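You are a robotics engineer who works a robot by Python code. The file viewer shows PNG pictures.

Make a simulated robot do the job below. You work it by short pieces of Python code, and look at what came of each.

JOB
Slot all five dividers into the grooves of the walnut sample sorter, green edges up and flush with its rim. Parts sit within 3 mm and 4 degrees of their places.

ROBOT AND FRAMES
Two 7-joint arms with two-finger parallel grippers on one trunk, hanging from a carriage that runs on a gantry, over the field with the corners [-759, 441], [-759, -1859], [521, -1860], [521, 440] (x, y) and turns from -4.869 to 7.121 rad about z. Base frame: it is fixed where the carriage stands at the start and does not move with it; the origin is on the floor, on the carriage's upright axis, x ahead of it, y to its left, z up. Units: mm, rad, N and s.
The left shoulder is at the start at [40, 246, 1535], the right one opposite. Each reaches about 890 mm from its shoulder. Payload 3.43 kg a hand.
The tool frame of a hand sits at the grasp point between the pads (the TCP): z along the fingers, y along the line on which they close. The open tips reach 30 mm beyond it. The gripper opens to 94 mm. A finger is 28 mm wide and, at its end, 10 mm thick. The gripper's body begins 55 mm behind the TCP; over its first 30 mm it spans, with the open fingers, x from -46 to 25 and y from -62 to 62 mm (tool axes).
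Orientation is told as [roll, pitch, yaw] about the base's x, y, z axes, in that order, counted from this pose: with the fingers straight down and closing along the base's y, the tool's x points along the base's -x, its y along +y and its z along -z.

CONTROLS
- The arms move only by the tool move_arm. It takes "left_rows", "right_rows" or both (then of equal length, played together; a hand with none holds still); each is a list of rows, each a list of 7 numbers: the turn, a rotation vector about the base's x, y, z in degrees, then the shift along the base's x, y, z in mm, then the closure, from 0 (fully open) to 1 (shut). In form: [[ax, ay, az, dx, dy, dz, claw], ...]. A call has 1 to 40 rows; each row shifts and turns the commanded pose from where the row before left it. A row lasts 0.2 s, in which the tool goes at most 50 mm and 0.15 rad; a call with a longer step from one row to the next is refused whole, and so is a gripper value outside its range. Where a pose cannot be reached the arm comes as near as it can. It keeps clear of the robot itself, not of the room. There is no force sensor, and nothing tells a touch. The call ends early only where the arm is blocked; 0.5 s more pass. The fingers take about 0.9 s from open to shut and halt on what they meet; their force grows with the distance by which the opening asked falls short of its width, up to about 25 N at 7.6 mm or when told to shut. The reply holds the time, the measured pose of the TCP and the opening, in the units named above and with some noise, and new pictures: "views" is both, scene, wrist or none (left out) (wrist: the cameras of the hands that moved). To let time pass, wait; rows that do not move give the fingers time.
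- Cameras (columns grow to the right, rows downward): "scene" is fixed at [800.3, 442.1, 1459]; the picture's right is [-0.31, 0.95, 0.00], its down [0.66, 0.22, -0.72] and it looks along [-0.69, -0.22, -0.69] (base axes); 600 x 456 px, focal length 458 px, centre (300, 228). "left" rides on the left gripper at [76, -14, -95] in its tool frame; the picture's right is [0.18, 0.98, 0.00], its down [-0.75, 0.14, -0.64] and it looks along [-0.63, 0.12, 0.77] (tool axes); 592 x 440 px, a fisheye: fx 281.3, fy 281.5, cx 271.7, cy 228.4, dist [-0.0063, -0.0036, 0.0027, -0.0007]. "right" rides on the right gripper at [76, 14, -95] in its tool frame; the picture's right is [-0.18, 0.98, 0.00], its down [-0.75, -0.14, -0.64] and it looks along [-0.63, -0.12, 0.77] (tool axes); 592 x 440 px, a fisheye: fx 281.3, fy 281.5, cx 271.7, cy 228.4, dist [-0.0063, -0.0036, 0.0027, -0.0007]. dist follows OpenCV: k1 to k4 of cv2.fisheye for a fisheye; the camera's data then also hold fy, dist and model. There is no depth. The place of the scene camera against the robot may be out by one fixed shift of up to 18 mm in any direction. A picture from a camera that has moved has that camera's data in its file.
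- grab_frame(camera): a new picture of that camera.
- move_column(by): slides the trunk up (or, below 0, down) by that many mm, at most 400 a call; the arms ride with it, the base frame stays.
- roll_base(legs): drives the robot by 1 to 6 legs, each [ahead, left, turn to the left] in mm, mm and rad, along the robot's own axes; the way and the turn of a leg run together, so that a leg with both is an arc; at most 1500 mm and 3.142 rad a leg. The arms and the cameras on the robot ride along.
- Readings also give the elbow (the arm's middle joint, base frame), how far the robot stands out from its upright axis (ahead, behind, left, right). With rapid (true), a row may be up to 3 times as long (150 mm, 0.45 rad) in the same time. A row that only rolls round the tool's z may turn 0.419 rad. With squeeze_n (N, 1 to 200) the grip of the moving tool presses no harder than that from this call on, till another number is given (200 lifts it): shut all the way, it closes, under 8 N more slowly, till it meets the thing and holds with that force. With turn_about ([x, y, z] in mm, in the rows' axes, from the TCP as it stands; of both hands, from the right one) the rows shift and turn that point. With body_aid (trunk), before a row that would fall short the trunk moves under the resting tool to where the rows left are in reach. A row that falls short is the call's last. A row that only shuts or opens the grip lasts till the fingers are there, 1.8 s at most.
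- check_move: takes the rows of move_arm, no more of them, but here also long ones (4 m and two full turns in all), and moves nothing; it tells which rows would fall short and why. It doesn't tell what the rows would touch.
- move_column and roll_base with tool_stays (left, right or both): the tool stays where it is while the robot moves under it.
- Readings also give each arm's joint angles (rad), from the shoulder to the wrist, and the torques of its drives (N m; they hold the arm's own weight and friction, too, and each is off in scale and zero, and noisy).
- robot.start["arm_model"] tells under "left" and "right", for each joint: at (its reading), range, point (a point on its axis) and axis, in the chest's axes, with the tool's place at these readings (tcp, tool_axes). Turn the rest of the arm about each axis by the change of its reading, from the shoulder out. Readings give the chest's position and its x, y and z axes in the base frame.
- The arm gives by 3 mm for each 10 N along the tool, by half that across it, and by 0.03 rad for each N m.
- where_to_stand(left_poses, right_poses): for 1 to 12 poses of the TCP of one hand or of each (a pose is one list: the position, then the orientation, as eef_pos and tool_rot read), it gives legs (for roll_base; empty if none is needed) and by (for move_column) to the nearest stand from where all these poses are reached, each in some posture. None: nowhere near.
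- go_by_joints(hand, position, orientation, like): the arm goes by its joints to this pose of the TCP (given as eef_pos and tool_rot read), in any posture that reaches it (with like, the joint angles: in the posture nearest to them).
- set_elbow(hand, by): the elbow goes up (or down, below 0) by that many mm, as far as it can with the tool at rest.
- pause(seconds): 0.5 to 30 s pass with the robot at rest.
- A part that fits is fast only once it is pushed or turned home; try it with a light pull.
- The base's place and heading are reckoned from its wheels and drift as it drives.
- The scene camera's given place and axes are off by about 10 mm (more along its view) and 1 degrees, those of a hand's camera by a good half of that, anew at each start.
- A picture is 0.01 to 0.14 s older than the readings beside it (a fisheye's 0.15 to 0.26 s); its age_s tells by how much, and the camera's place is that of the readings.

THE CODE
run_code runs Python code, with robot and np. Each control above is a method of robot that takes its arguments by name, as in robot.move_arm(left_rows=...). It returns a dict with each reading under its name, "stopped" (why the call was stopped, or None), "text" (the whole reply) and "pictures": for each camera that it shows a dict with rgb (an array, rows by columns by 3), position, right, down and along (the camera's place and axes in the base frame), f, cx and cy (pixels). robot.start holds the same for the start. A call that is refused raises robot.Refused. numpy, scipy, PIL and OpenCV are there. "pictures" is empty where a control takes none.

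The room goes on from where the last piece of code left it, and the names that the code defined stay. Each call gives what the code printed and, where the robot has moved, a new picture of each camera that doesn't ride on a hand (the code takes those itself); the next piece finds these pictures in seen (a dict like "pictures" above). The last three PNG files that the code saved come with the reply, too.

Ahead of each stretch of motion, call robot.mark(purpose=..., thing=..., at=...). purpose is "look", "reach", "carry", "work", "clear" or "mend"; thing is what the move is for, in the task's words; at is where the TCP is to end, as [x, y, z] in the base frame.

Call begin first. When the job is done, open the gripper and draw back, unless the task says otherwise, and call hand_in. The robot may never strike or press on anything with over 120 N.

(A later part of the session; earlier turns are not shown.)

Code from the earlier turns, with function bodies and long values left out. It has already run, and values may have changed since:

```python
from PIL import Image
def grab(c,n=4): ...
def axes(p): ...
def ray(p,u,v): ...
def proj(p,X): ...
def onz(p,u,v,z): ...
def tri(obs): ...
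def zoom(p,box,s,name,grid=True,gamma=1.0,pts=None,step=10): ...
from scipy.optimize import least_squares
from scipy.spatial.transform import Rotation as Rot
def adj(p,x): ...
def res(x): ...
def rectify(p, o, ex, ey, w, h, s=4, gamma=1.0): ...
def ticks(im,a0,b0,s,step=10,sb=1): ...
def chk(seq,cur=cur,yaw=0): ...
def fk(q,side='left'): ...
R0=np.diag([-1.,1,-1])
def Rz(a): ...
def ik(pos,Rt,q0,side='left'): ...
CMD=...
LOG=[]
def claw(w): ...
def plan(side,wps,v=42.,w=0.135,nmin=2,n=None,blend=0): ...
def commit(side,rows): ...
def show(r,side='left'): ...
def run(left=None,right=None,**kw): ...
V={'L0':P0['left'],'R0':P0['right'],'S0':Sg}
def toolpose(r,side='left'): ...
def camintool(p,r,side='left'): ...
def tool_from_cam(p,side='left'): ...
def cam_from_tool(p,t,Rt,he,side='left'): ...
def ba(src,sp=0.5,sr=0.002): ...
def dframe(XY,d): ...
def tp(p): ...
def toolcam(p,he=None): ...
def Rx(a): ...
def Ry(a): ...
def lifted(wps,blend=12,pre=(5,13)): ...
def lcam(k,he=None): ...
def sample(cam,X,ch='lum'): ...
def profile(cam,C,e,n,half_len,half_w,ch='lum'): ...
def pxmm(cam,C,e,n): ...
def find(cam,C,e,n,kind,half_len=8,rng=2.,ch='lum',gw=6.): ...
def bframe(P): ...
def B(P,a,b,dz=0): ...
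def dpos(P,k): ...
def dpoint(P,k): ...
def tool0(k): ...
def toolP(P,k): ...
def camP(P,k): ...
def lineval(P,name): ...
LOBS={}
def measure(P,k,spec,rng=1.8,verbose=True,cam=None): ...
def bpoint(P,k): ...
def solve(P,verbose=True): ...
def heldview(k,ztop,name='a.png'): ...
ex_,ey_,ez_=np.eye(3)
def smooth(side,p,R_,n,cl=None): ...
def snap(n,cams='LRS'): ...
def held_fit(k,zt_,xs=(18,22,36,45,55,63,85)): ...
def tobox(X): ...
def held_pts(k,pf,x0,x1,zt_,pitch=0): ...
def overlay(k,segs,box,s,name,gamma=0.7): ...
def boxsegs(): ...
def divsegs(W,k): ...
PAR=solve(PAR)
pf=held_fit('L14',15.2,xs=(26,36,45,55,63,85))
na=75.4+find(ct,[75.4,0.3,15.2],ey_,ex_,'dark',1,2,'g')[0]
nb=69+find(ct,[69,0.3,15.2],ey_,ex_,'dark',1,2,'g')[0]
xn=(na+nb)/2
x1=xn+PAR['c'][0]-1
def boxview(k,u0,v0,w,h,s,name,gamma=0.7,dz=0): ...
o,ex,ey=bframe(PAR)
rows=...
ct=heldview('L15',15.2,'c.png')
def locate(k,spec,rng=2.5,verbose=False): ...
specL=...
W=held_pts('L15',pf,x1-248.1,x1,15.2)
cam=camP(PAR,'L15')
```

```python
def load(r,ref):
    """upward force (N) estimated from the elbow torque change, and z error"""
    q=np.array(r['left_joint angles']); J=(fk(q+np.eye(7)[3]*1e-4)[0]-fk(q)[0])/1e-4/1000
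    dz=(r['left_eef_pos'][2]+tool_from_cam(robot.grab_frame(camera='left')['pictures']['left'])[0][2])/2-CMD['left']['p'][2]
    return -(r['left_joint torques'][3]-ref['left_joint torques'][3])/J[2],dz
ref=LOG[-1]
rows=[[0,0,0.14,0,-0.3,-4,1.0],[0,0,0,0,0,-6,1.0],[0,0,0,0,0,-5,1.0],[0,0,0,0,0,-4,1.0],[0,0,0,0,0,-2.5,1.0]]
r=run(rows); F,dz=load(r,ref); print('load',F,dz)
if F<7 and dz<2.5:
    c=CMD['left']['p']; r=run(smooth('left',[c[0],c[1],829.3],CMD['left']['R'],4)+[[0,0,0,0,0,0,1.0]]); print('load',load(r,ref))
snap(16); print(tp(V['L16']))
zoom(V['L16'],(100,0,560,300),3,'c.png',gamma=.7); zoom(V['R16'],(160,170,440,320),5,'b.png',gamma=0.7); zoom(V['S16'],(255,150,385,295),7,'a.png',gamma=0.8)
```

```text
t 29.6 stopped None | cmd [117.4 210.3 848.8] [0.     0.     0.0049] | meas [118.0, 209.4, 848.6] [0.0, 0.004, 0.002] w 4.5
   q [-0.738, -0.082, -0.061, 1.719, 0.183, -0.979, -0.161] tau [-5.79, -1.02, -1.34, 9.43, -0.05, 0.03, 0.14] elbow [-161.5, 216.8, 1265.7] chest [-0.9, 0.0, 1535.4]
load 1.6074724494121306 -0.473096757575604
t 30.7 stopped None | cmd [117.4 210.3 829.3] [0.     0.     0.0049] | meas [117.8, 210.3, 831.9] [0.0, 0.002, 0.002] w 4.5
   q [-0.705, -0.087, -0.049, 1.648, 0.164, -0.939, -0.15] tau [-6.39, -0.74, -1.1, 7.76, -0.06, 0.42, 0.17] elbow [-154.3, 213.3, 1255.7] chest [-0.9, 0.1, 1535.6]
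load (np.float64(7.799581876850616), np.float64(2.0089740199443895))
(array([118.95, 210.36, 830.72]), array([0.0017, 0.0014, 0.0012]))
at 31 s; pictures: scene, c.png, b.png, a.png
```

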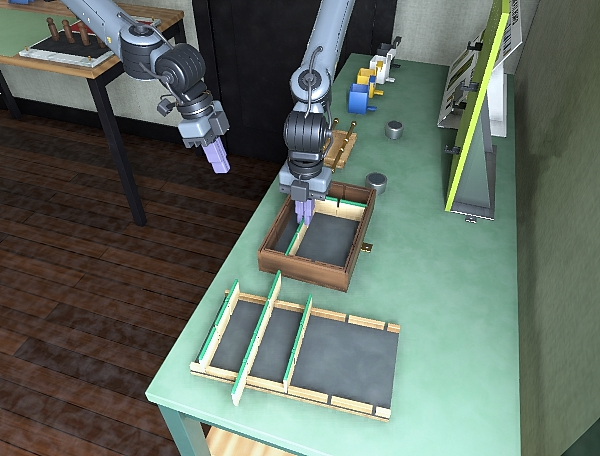

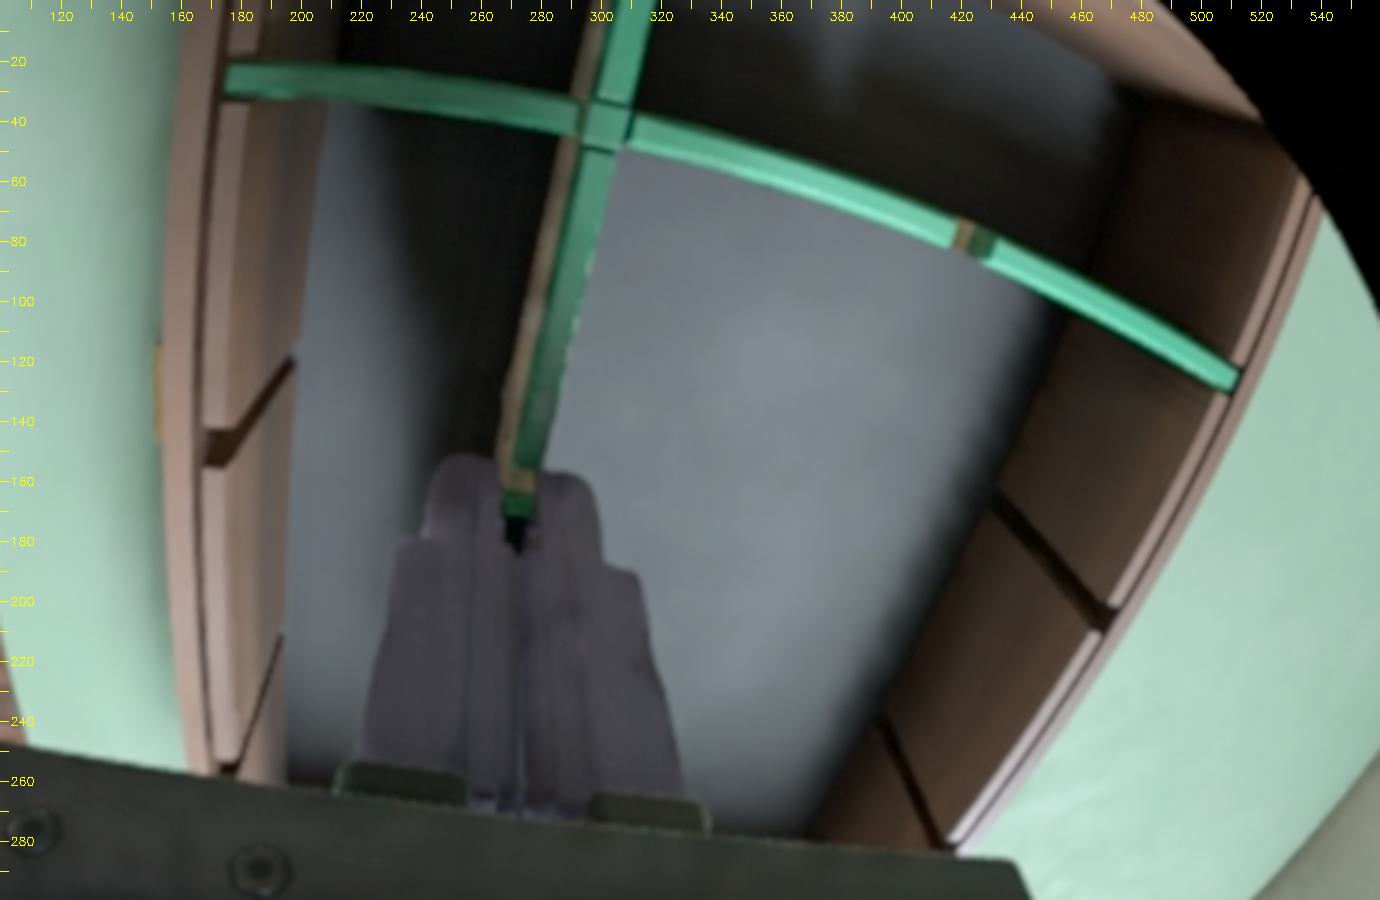

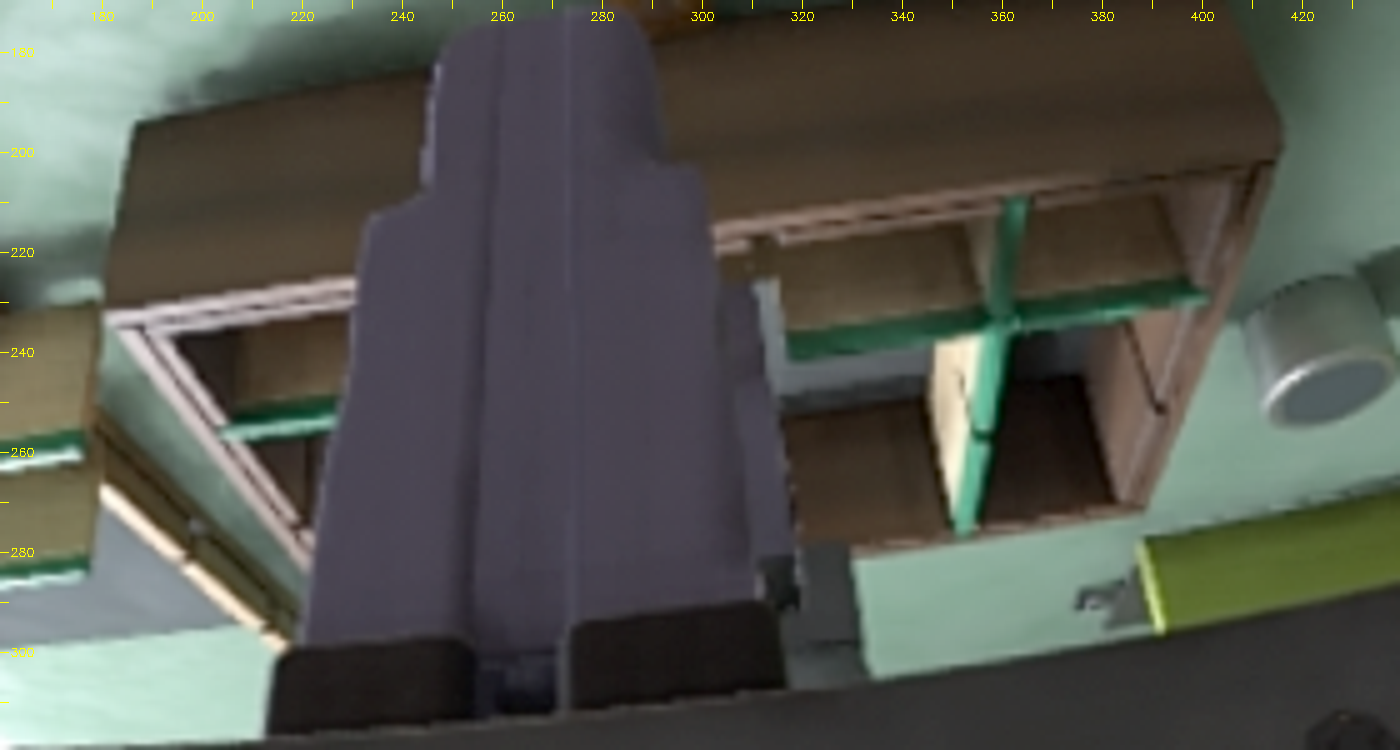

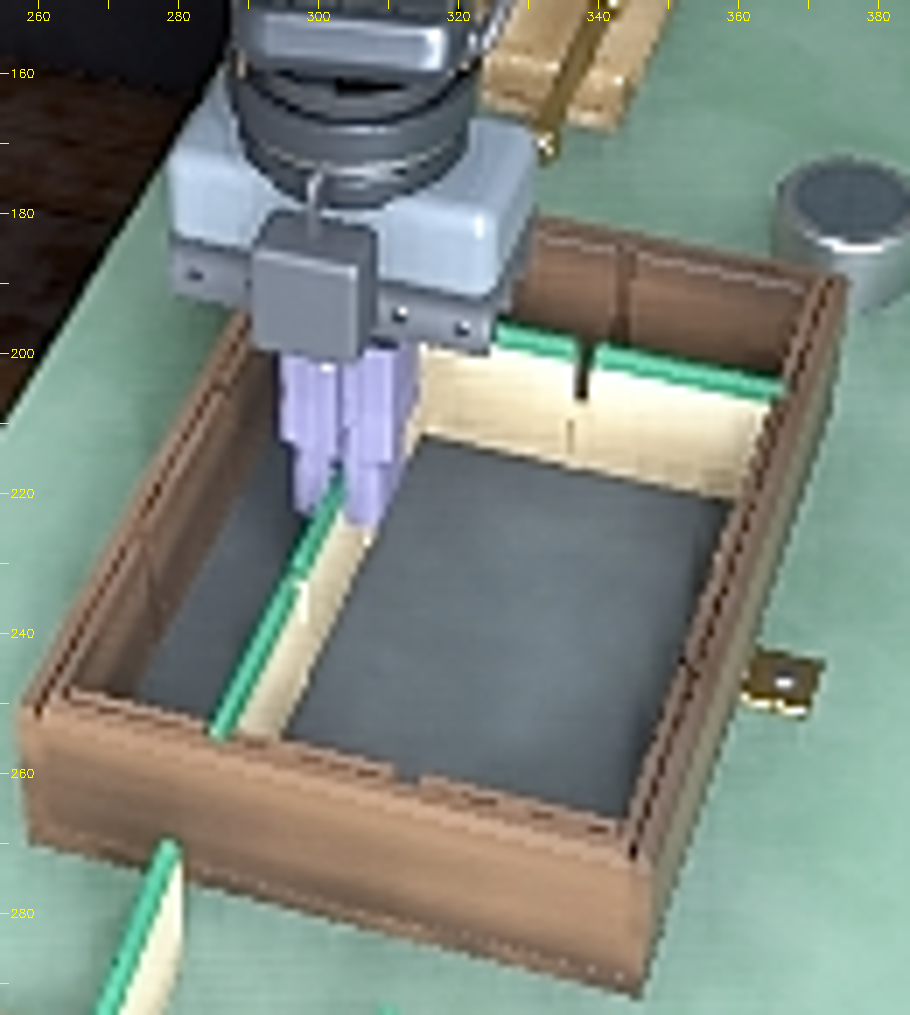

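```python
robot.mark(purpose='clear',thing='long divider with two notches up',at=[118,210,875])
r=run([[0,0,0,0,0,0,claw(24)]])
c=CMD['left']['p']
def grasp_pt(d,s_,yaw_deg):
    q=PAR['D%d'%d]; p=np.array([q[0]+s_*np.cos(q[2]),q[1]+s_*np.sin(q[2]),831.2]); return p
g1=grasp_pt(1,76.7,4.05)+[-0.3,-0.2,0]; print(g1)
robot.mark(purpose='reach',thing='short divider with one notch up, one down',at=[float(a) for a in g1.round()])
rows=plan('left',[([c[0],c[1],880],0.3,claw(24)),([g1[0],g1[1],888],4.1,claw(24)),(g1,4.1,claw(24))],blend=14)
rows+=[[0,0,0,0,0,0,claw(24)]]*2
print(np.round(rows,1)); ck=robot.check_move(left_rows=rows)['text']; print(ck)
if ck.startswith('every'):
    r=run(rows); snap(17); print(tp(V['L17']))
    zoom(V['L17'],(0,0,592,300),2,'a.png',step=20,gamma=0.8); zoom(V['R17'],(160,170,440,320),5,'b.png',gamma=0.7)
    ct=heldview('L17',15.2,'c.png')
```

```text
t 31.5 stopped None | cmd [117.4 210.3 829.3] [0.     0.     0.0049] | meas [118.0, 210.8, 830.1] [0.0, 0.005, 0.005] w 24.4
   q [-0.7, -0.087, -0.045, 1.639, 0.162, -0.935, -0.148] tau [-5.28, -1.19, -1.11, 9.19, 0.13, -0.06, 0.17] elbow [-153.1, 216.4, 1256.8] chest [-0.9, 0.0, 1535.3]
[400.82307559 150.30656853 831.2       ]
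[[  0.    0.    0.    0.   -0.   20.7   0.7]
 [  0.    0.    0.2  14.   -3.   27.4   0.7]
 [  0.    0.    0.5  37.3  -7.9   4.1   0.7]
 [  0.    0.    0.5  40.2  -8.5   1.1   0.7]
 [  0.    0.    0.5  40.2  -8.5   1.1   0.7]
 [  0.    0.    0.5  40.2  -8.5   1.1   0.7]
 [  0.    0.    0.5  40.2  -8.5   1.1   0.7]
 [  0.    0.    0.5  40.2  -8.5   1.1   0.7]
 [  0.    0.    0.4  27.5  -5.8 -12.3   0.7]
 [  0.    0.    0.    3.6  -0.8 -29.2   0.7]
 [  0.    0.    0.    0.    0.  -14.4   0.7]
 [  0.    0.    0.    0.    0.    0.    0.7]
 [  0.    0.    0.    0.    0.    0.    0.7]]
every row is in reach
t 34.3 stopped None | cmd [400.8 150.3 831.2] [0.     0.     0.0716] | meas [401.3, 149.7, 831.2] [-0.002, -0.002, 0.072] w 24.4
   q [0.072, -0.145, -0.127, 1.042, 0.304, -1.114, -0.065] tau [14.02, -2.95, -1.67, 10.34, 0.06, -0.16, 0.1] elbow [91.7, 195.0, 1202.7] chest [-0.8, 0.0, 1535.4]
(array([401.41, 149.24, 831.47]), array([ 0.0019, -0.0006,  0.0741]))
at 34 s; pictures: scene, a.png, b.png, c.png
```

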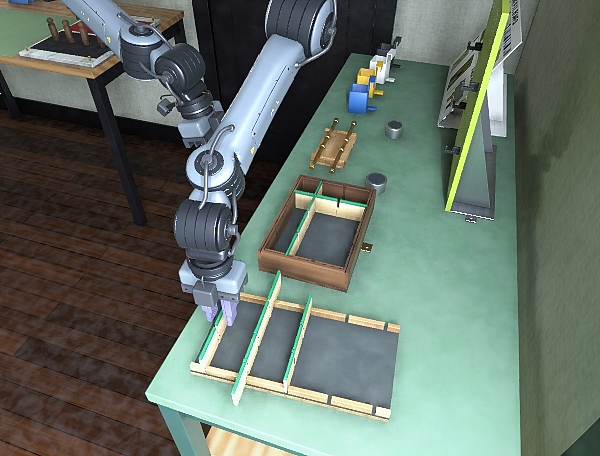

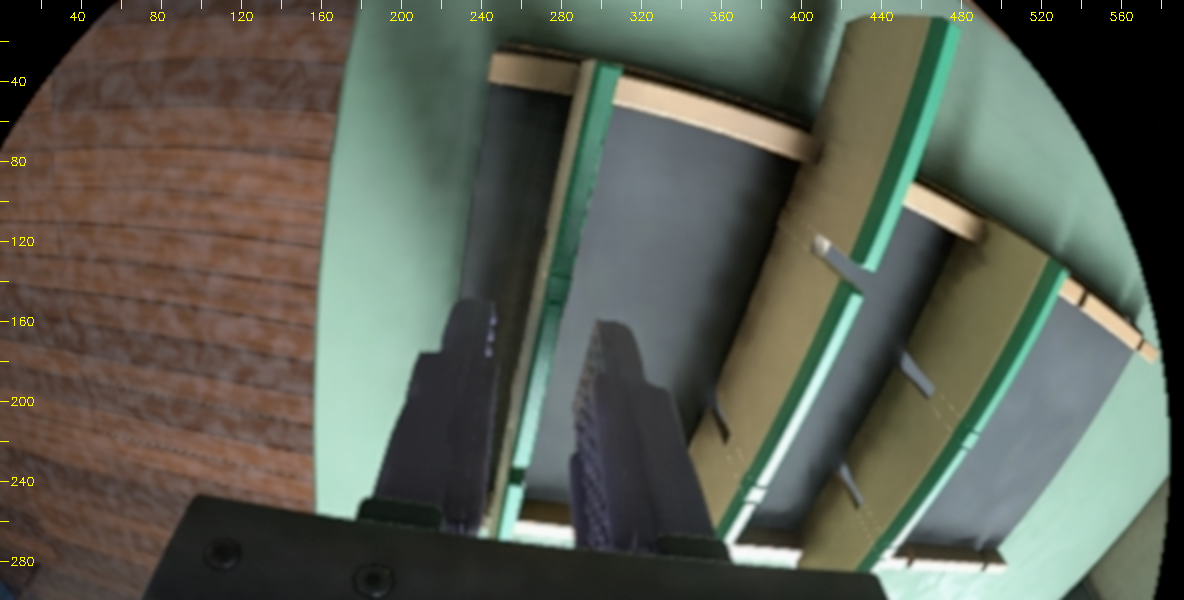

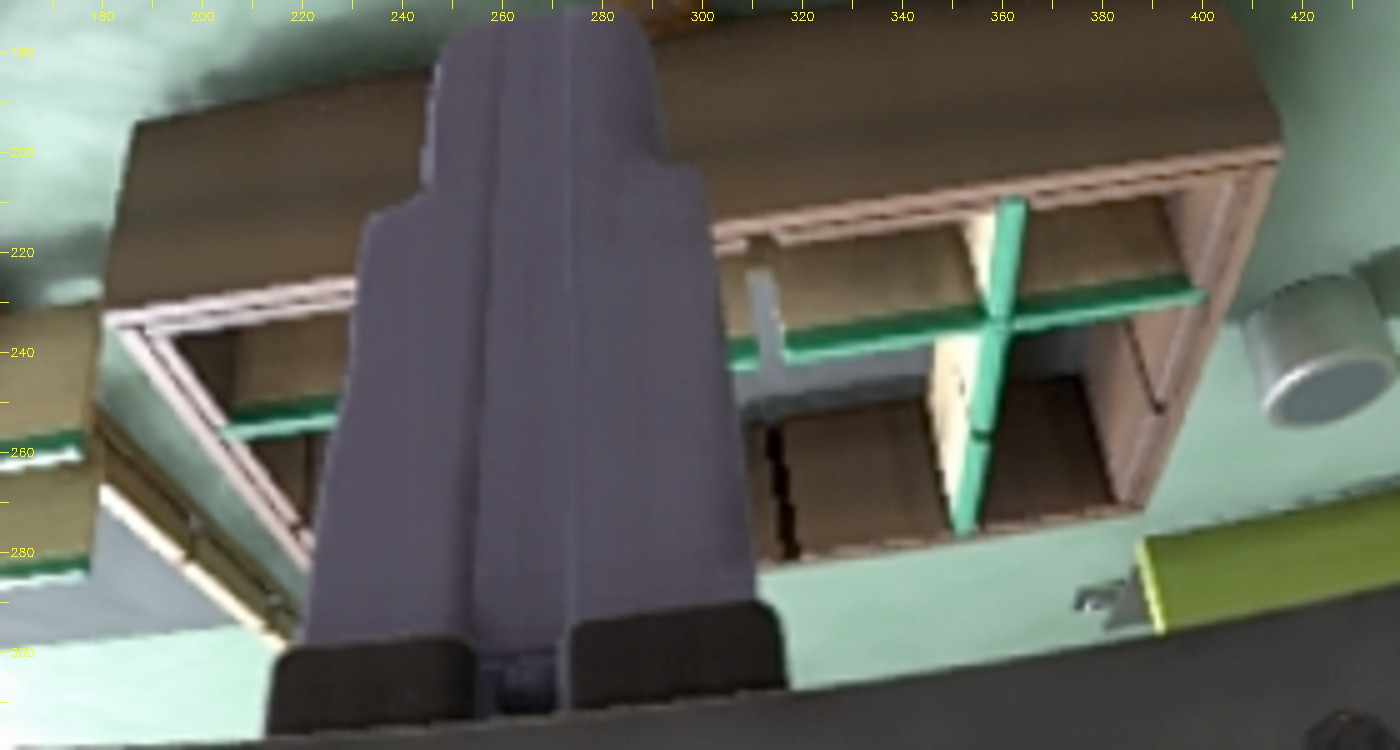

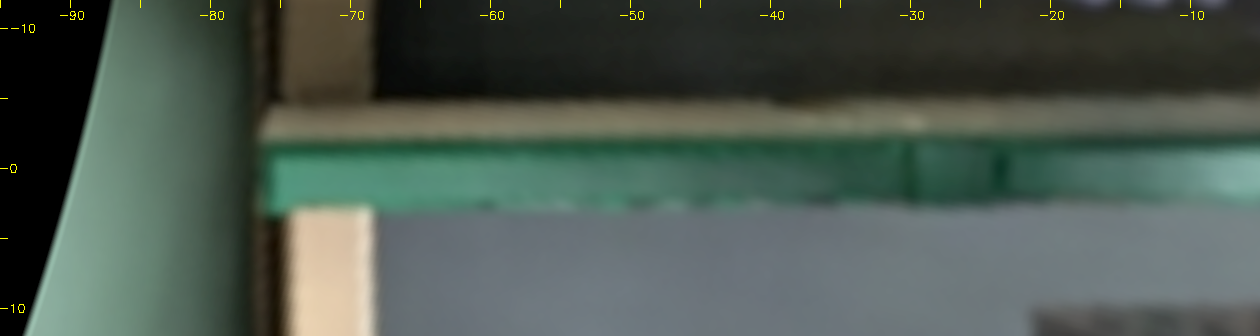

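```python
r=run([[0,0,0,0,0.2,0,1.0],[0,0,0,0,0,0,1.0],[0,0,0,0,0,0,1.0]])
snap(18,'L'); ct=heldview('L18',15.2,'c.png')
assert 3.8<r['left_width']<5
tgt=B(PAR,PAR['c'][1]+0.1,77.1,69.5); yw=90+np.degrees(PAR['box'][3]+0.007); print(tgt,yw)
c=CMD['left']['p']
rows=lifted([([c[0],c[1],900],4.1,1.0),([tgt[0],tgt[1],903],yw,1.0),(tgt,yw,1.0)],pre=(6,14))
rows+=[[0,0,0,0,0,0,1.0]]*2
print(np.round(rows,1)); ck=robot.check_move(left_rows=rows)['text']; print(ck)
if ck.startswith('every'):
    robot.mark(purpose='carry',thing='short divider with one notch up, one down',at=[101,238,831])
    r=run(rows); snap(19); print(tp(V['L19']))
    zoom(V['L19'],(0,0,592,300),2,'a.png',step=20,gamma=0.7); zoom(V['R19'],(280,180,440,320),6,'b.png',gamma=0.7)
    ct=heldview('L19',15.2,'c.png')
```

```text
t 35.7 stopped None | cmd [400.8 150.5 831.2] [0.     0.     0.0716] | meas [401.1, 149.8, 831.1] [0.0, -0.002, 0.072] w 4.3
   q [0.072, -0.145, -0.127, 1.042, 0.304, -1.114, -0.063] tau [15.32, -3.27, -1.6, 10.06, -0.02, -0.03, 0.17] elbow [91.7, 195.0, 1202.7] chest [-0.9, 0.0, 1535.4]
[100.77075087 237.90177692 885.51538537] 90.13312007484143
[[  0.    0.    0.    0.    0.    6.    1. ]
 [  0.    0.    0.    0.    0.   14.    1. ]
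 [  0.    0.    0.   -0.    0.   21.2   1. ]
 [  0.    0.    2.7 -10.3   3.   26.4   1. ]
 [  0.    0.    7.8 -26.2   7.6   1.5   1. ]
 [  0.    0.    7.8 -27.    7.9   0.3   1. ]
 [  0.    0.    7.8 -27.    7.9   0.3   1. ]
 [  0.    0.    7.8 -27.    7.9   0.3   1. ]
 [  0.    0.    7.8 -27.    7.9   0.3   1. ]
 [  0.    0.    7.8 -27.    7.9   0.3   1. ]
 [  0.    0.    7.8 -27.    7.9   0.3   1. ]
 [  0.    0.    7.8 -27.    7.9   0.3   1. ]
 [  0.    0.    7.8 -27.    7.9   0.3   1. ]
 [  0.    0.    7.8 -27.    7.9   0.3   1. ]
 [  0.    0.    5.8 -18.4   5.4  -5.1   1. ]
 [  0.    0.    0.   -1.9   0.6 -12.2   1. ]
 [  0.    0.    0.    0.    0.    0.    1. ]
 [  0.    0.    0.    0.    0.    0.    1. ]]
every row is in reach
t 40.2 stopped None | cmd [100.8 237.9 885.5] [0.     0.     1.5731] | meas [101.5, 237.3, 886.1] [0.0, -0.004, 1.574] w 4.3
   q [-0.841, -0.161, 0.063, 1.883, 0.12, -1.03, 1.311] tau [-7.01, -0.2, -1.16, 9.64, 0.04, -0.1, 0.12] elbow [-188.5, 194.8, 1289.5] chest [-0.9, 0.0, 1535.2]
(array([101.82, 237.11, 885.91]), array([ 0.0037, -0.0007,  1.5751]))
at 40 s; pictures: scene, a.png, b.png, c.png
```

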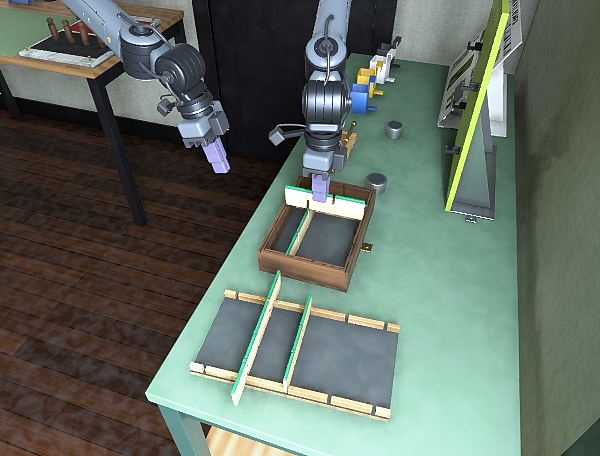

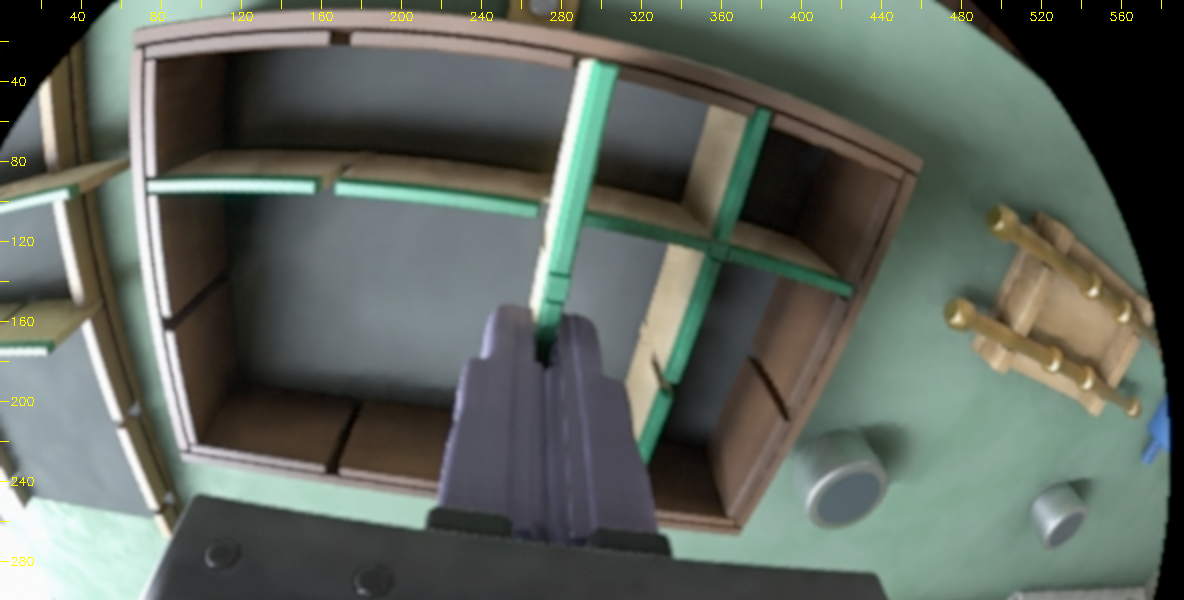

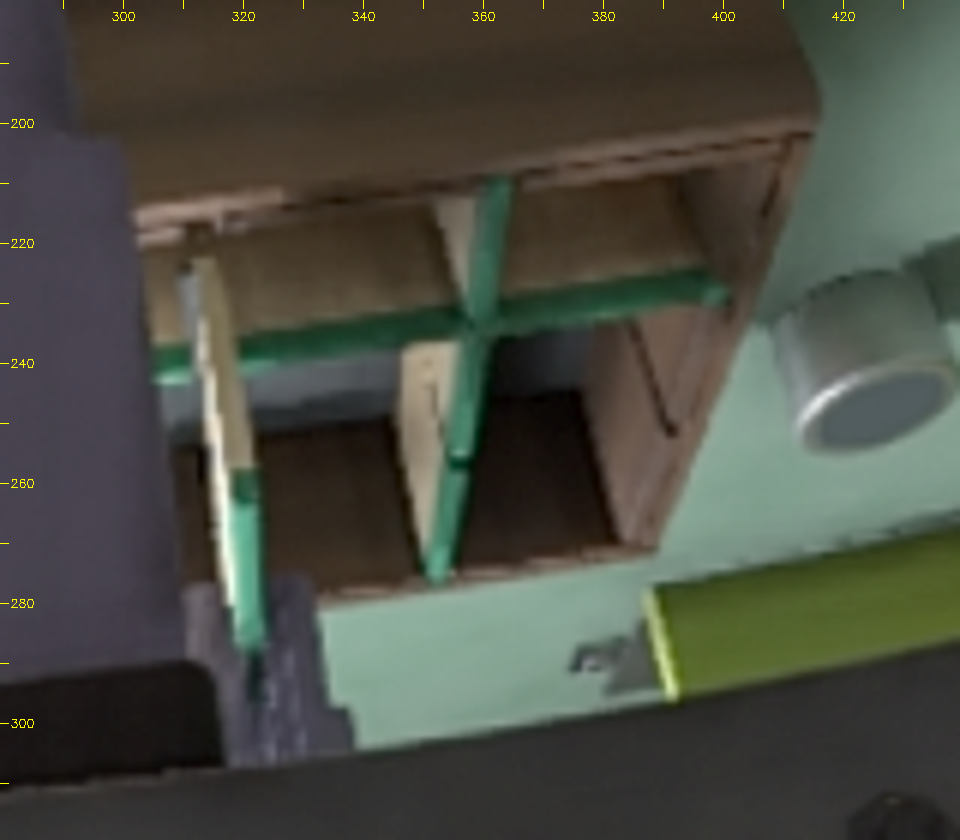

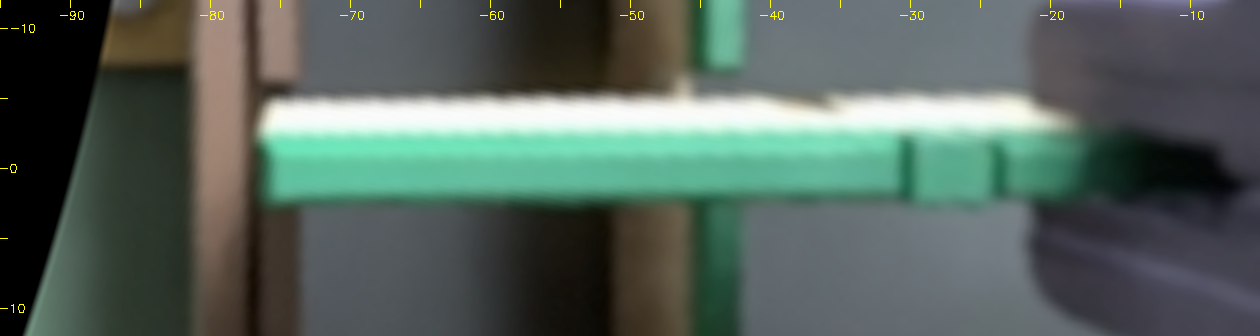

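```python
spec={'sy0':[15,35,75,90,135,155,205,230],'oy0':[15,40,80,145,175,210,240],'sy1':[15,140,160,200,225],'oy1':[10,25,140,170,205,240],
 'sx0':[20,75,90,130,155],'ox0':[15,50,85,120,155],'sx1':[20,35,75,90,130,155],'ox1':[20,75,100,125,155],'c2':[2.5,167.5],'p1':[247.5]}
LOBS['L19']=measure(PAR,'L19',spec,rng=2.5)
PAR=solve(PAR); HE=PAR['heL']
pf=held_fit('L19',15.2,xs=(21,36,45,55,63,71)); print(pf)
ct=toolcam(V['L19'],PAR['heL'])
xe=76+find(ct,[76,0.3,15.2],ey_,ex_,'down',1,2,'gr')[0]; na=30+find(ct,[30,0.3,15.2],ey_,ex_,'dark',1,2,'g')[0]; nb=23.5+find(ct,[23.5,0.3,15.2],ey_,ex_,'dark',1,2,'g')[0]; print(xe,na,nb,xe-(na+nb)/2)
W=held_pts('L19',pf,xe-168.1,xe,15.2); print(tobox(W).round(2),'groove u',PAR['c'][1])
cam=camP(PAR,'L19'); o,ex,ey=bframe(PAR)
for uu in [20,85,135,160,210]: print('D5 v at u',uu,np.round(find(cam,B(PAR,uu,PAR['p'][0]+2.25),ex,ey,'down',4,2,'gr'),2))
print('D5 notch c2',np.round(find(cam,B(PAR,PAR['c'][2],PAR['p'][0]),ey,ex,'gap',1,2,'gr',gw=6.3),2),'c1 high edge',np.round(find(cam,B(PAR,PAR['c'][1]+3.25,PAR['p'][0]),ey,ex,'up',1,2,'gr'),2))
overlay('R19',boxsegs()+divsegs(W,'L19'),(295,205,345,305),11,'a.png')
```

```text
sy0 15:-1.90(11) 35:-1.90(12) 75:-2.00(8) 90:-2.00(7) 135:-1.95(23) 155:-1.95(26) 205:-1.95(29) 230:-1.95(30)
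oy0 15:-2.10(4) 40:-2.00(3) 80:-2.05(2) 145:-2.15(5) 175:-2.15(4) 210:-2.30(5) 240:-2.20(9)
sy1 15:-1.85(10) 140:-1.80(10) 160:-1.80(15) 200:-1.75(18) 225:-1.75(20)
oy1 10:-2.50(10)X 25:-2.50(10)X 140:-2.45(7)X 170:-2.35(9) 205:-2.15(8) 240:-1.90(8)
sx0 20:1.75(6) 75:1.75(5) 90:1.75(4) 130:1.85(3) 155:-2.15(5)
ox0 15:1.80(4) 50:2.10(5) 85:1.75(7) 120:2.05(7) 155:2.35(9)
sx1 20:1.70(35) 35:1.70(36) 75:1.85(38) 90:1.95(36) 130:2.05(33) 155:2.10(28)
ox1 20:1.75(6) 75:2.10(4) 100:2.05(5) 125:2.30(5) 155:2.35(5)
c2 2:1.50(17,w6.7) 167:1.95(14,w6.9)
p1 247:-2.10(28,w6.4)
{'ptL0': 1.14, 'ptL1': 0.65, 'ptL2': 0.71, 'ptL4': 0.56, 'ptR0': 0.82, 'ptR4': 0.73, 'ptR5': 1.2, 'ptS0': 1.34, 'lnL4': 0.64, 'lnL5': 0.64, 'lnL14': 0.5, 'lnL19': 2.01, 'fing': 0.48, 'prior': 0.77, 'pose': 0.9}
heL [-2.791   1.7884 -3.0763 -0.0088 -0.0031  0.0028]  sd [0.4163 0.2619 1.2155 0.001  0.0011 0.0015]
heR [1.7319 0.5302 1.9515 0.0013 0.0034 0.0024]  sd [0.9442 0.9262 1.5168 0.0025 0.0026 0.0022]
sc [  4.3266 -17.0389   6.4561  -0.0001   0.0008  -0.0005]  sd [1.7328 2.9107 2.5318 0.0038 0.0026 0.0018]
box [ -9.2261 160.8319 815.9815  -0.0038]  sd [0.4392 0.451  1.2347 0.0015]
dim [250.2047 170.213    5.9088]  sd [0.4497 0.3212 0.0714]
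c [ 55.3878 110.2015 180.0163]  sd [0.226  0.2429 0.3355]
p [ 50.3492 105.1045]  sd [0.2129 0.2265]
gap [0.8774 1.036 ]  sd [0.3293 0.235 ]
zt [816.0411]  sd [1.2556]
fing [13.5855  0.7586]  sd [0.6819 0.342 ]
D1 [325.3617 145.2778   0.0662]  sd [0.5251 0.5081 0.0036]
D2 [281.0979 212.1978   0.0651]  sd [0.4769 0.4623 0.0025]
D3 [316.4171 284.2087   0.0675]  sd [0.4597 0.4171 0.0028]
D4 [311.7571 354.1788   0.0663]  sd [0.4595 0.394  0.0027]
D5 [266.8851 420.9606   0.0659]  sd [0.5066 0.4481 0.0026]
vL0 [ 0.0935  0.2536  0.2614  0.     -0.0002  0.0009]  sd 
vL1 [-0.5215 -0.0663  0.5185 -0.0012 -0.0003  0.0001]  sd 
vL2 [-0.3084 -0.9591 -0.2521 -0.0005  0.0003 -0.0013]  sd 
vL4 [ 0.8304 -0.6946 -0.9487 -0.0007 -0.0013 -0.0018]  sd 
vR0 [ 0.4132  0.4406  0.0823  0.0014 -0.0026  0.0002]  sd 
vR4 [ 1.1797 -0.2404  0.0916 -0.0006 -0.0008 -0.0052]  sd 
vL5 [-0.1978  0.6529  0.8476  0.0001 -0.0004 -0.    ]  sd 
vR5 [-0.2867 -0.1363 -0.3561 -0.0018 -0.0005  0.0021]  sd 
vL14 [ 0.0948 -0.1365 -0.2736  0.     -0.0004  0.0003]  sd 
vL15 [-0.  0. -0. -0.  0.  0.]  sd 
vL19 [-0.9091  0.9304 -0.0197 -0.001   0.0009  0.0007]  sd 
[[21.   36.   45.   55.   63.   71.  ]
 [ 0.15  0.    0.05  0.2   0.15  0.25]
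 [-0.4  -0.3  -0.25 -0.2  -0.15 -0.1 ]
 [-1.5  -1.5  -1.5  -1.5  -1.5  -1.5 ]
 [ 9.08 12.38 12.45 13.33 13.64 14.95]]
[ 0.0043659  -0.26174636]
75.25000000000014 29.400000000000148 22.850000000000147 49.12499999999999
[[109.54 170.59  54.93]
 [110.19   2.49  54.7 ]
 [109.41 170.66   6.93]
 [110.06   2.56   6.7 ]] groove u 110.20148441372251
D5 v at u 20 [-1.05  8.66  0.  ]
D5 v at u 85 [-1.35  2.17  0.  ]
D5 v at u 135 [-0.3  11.83  0.  ]
D5 v at u 160 [-0.15 12.55  0.  ]
D5 v at u 210 [0.65 6.65 0.  ]
D5 notch c2 [0.38 6.16 5.75] c1 high edge [ 0.9  10.45  0.  ]
at 40 s; pictures: a.png
```

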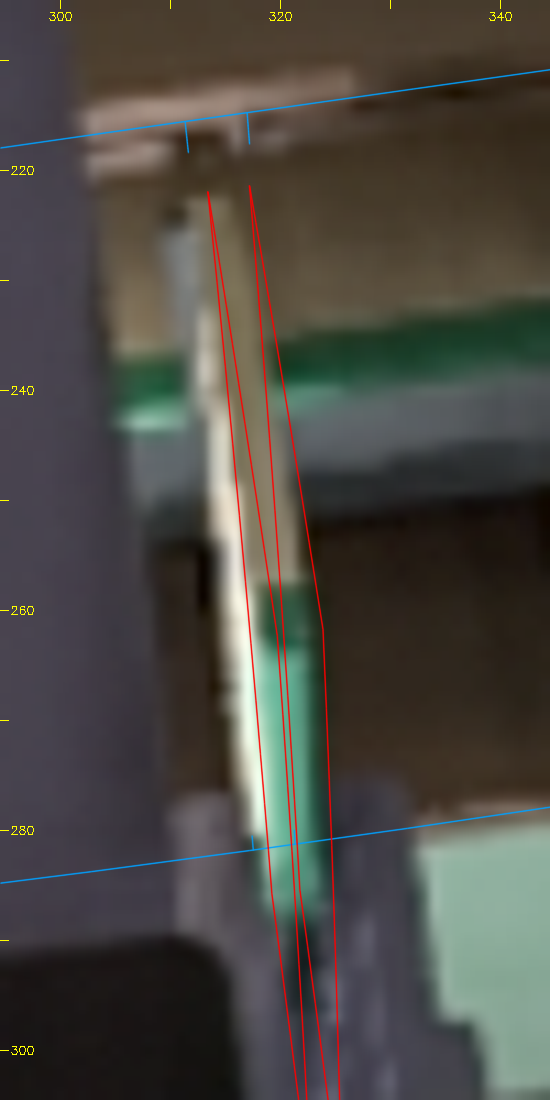

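```python
LOBS['L19']=[l for l in LOBS['L19'] if not(l[0]=='sx0' and abs(tobox(onz(camP(PAR,'L19'),*l[1],PAR['box'][2]))[0])>1.5)]
ref=LOG[-1]
rows=[[0,0,-0.15,0.45,-1.3,-1.5,1.0],[0,0,0,0.1,-0.3,-3,1.0],[0,0,0,0,0,-4,1.0],[0,0,0,0,0,-4,1.0],[0,0,0,0,0,-2.5,1.0],[0,0,0,0,0,0,1.0]]
r=run(rows); print('load',load(r,ref)); snap(20)
specY={'sy0':[15,35,75,90,135,155,205,230],'oy0':[15,40,80,145,175,210,240],'sy1':[15,160,200,225],'oy1':[10,25,170,205,240],
 'sx0':[20,75,90,130],'ox0':[15,50,85,120,155],'sx1':[20,35,75,90,130,155],'ox1':[20,75,100,125,155],'c2':[2.5,167.5],'p1':[247.5]}
locate('L20',specY)
ct=heldview('L20',15.2,'c.png')
print(76+find(ct,[76,0.3,15.2],ey_,ex_,'down',1,2,'gr')[0],30+find(ct,[30,0.3,15.2],ey_,ex_,'dark',1,2,'g')[0])
W=held_pts('L20',pf,xe-168.1,xe,15.2); print(tobox(W).round(2),'groove u',PAR['c'][1])
zoom(V['R20'],(280,180,440,320),6,'b.png',gamma=0.7); zoom(V['S20'],(255,150,385,295),7,'a.png',gamma=0.8)
```

```text
t 41.5 stopped None | cmd [101.3 236.3 870.5] [0.     0.     1.5705] | meas [99.8, 236.7, 870.3] [0.0, -0.004, 1.574] w 4.3
   q [-0.813, -0.15, 0.061, 1.826, 0.112, -1.002, 1.33] tau [-7.16, -0.53, -1.32, 9.6, 0.09, 0.17, 0.12] elbow [-182.9, 197.5, 1282.5] chest [-0.9, -0.1, 1534.8]
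load (np.float64(0.13944860376999094), np.float64(-0.2440957337130385))
L20 n 44 rms 0.48 d [ 0.0464  0.4541  1.3251  0.      0.0017 -0.0004] tool [101.71 236.95 871.6 ] [ 0.0035 -0.0013  1.5741]
75.30000000000015 29.45000000000015
[[110.59 169.42  40.54]
 [111.06   1.32  40.31]
 [110.42 169.48  -7.46]
 [110.89   1.38  -7.68]] groove u 110.20148441372251
at 42 s; pictures: scene, c.png, b.png, a.png
```

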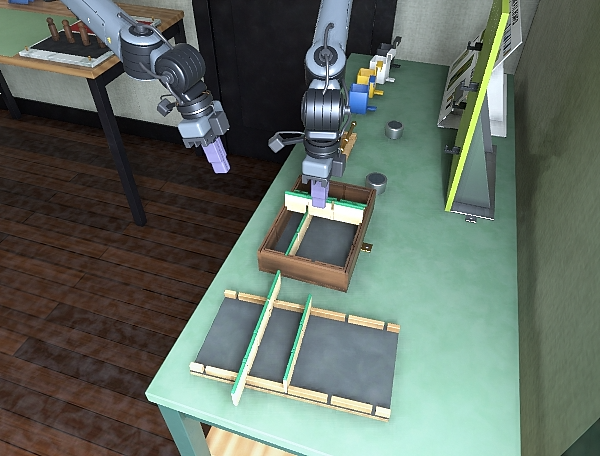

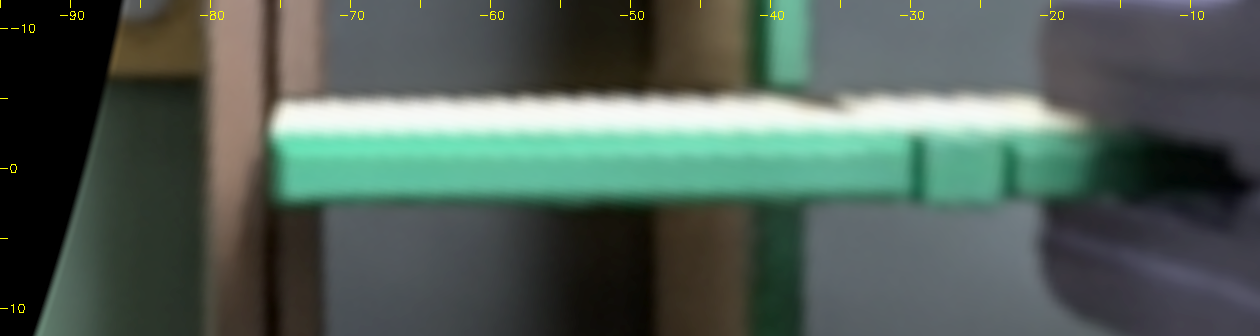

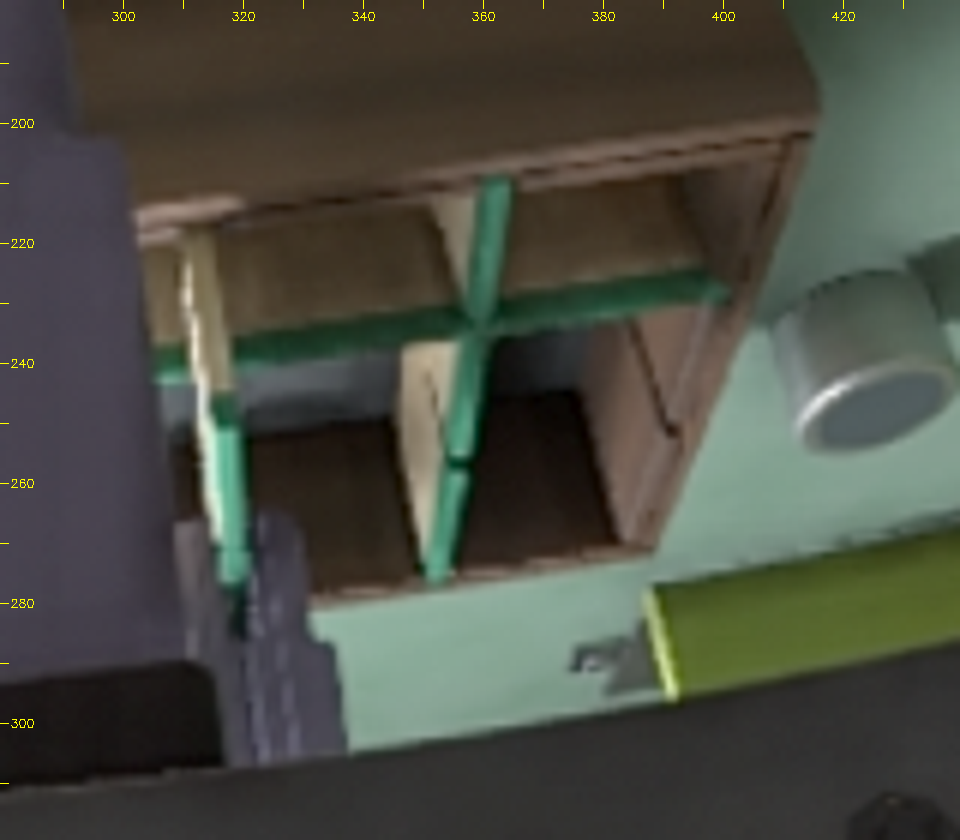

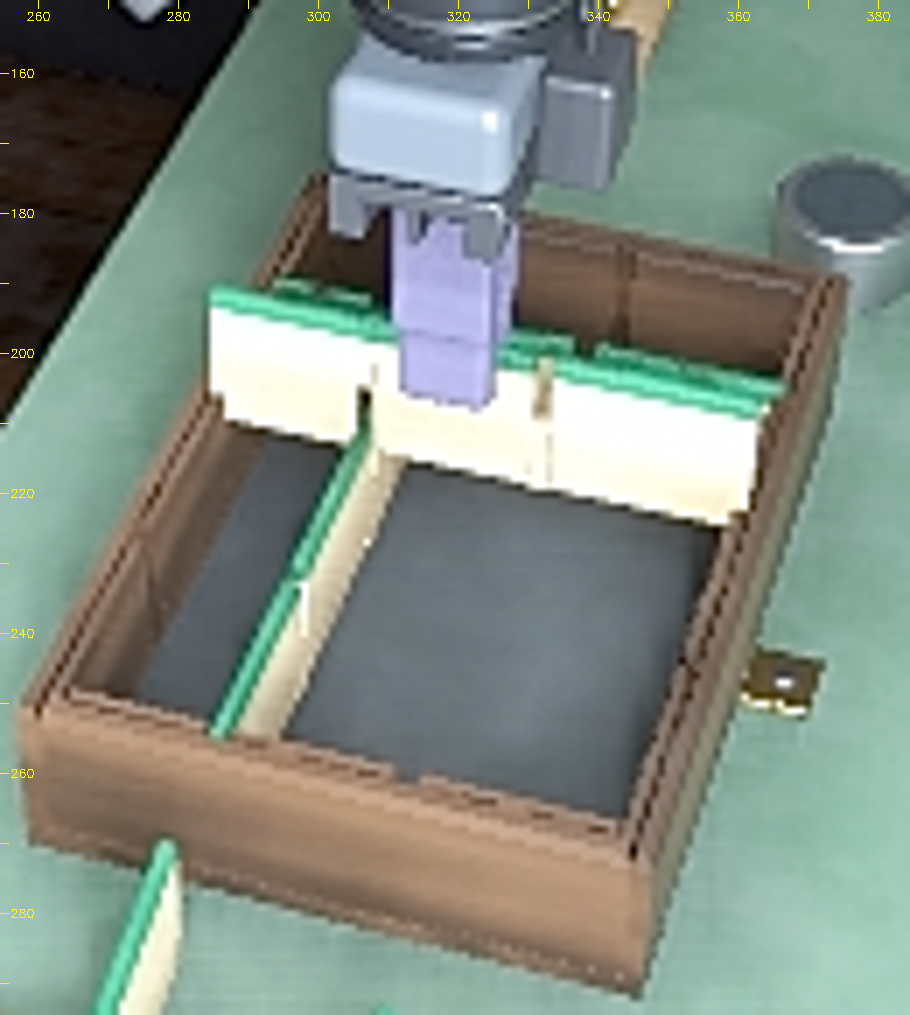

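```python
ref=LOG[-1]
rows=[[0,0,0,-0.3,-0.4,-4,1.0],[0,0,0,0,0,-6,1.0],[0,0,0,0,0,-5,1.0],[0,0,0,0,0,-4,1.0],[0,0,0,0,0,-2.5,1.0]]
r=run(rows); F,dz=load(r,ref); print('load',F,dz)
if F<7 and dz<2.5:
    c=CMD['left']['p']; r=run(smooth('left',[c[0],c[1],829.3],CMD['left']['R'],4)+[[0,0,0,0,0,0,1.0]]); print('load',load(r,ref))
snap(21); print(tp(V['L21']))
zoom(V['L21'],(0,0,592,300),2,'c.png',gamma=.7,step=20); zoom(V['R21'],(160,170,440,320),5,'b.png',gamma=0.7); zoom(V['S21'],(255,150,385,295),7,'a.png',gamma=0.8)
```

```text
t 42.8 stopped None | cmd [101.  235.9 849. ] [0.     0.     1.5705] | meas [101.1, 236.6, 849.7] [0.001, 0.0, 1.572] w 4.3
   q [-0.775, -0.152, 0.077, 1.74, 0.098, -0.956, 1.332] tau [-6.3, -0.98, -1.04, 9.13, -0.03, 0.07, 0.2] elbow [-171.6, 199.2, 1272.6] chest [-0.9, 0.0, 1534.8]
load 1.7070217276585629 0.6170713978663116
t 43.8 stopped None | cmd [101.  235.9 829.3] [0.     0.     1.5705] | meas [101.3, 237.4, 830.6] [0.004, -0.001, 1.573] w 4.3
   q [-0.738, -0.154, 0.089, 1.665, 0.089, -0.918, 1.335] tau [-5.53, -0.75, -1.32, 7.23, 0.09, 0.34, 0.18] elbow [-163.6, 199.5, 1267.0] chest [-1.0, 0.2, 1534.9]
load (np.float64(8.913704016460636), np.float64(1.7984912579006505))
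(array([102.75, 236.79, 831.6 ]), array([0.0037, 0.0007, 1.5734]))
at 44 s; pictures: scene, c.png, b.png, a.png
```

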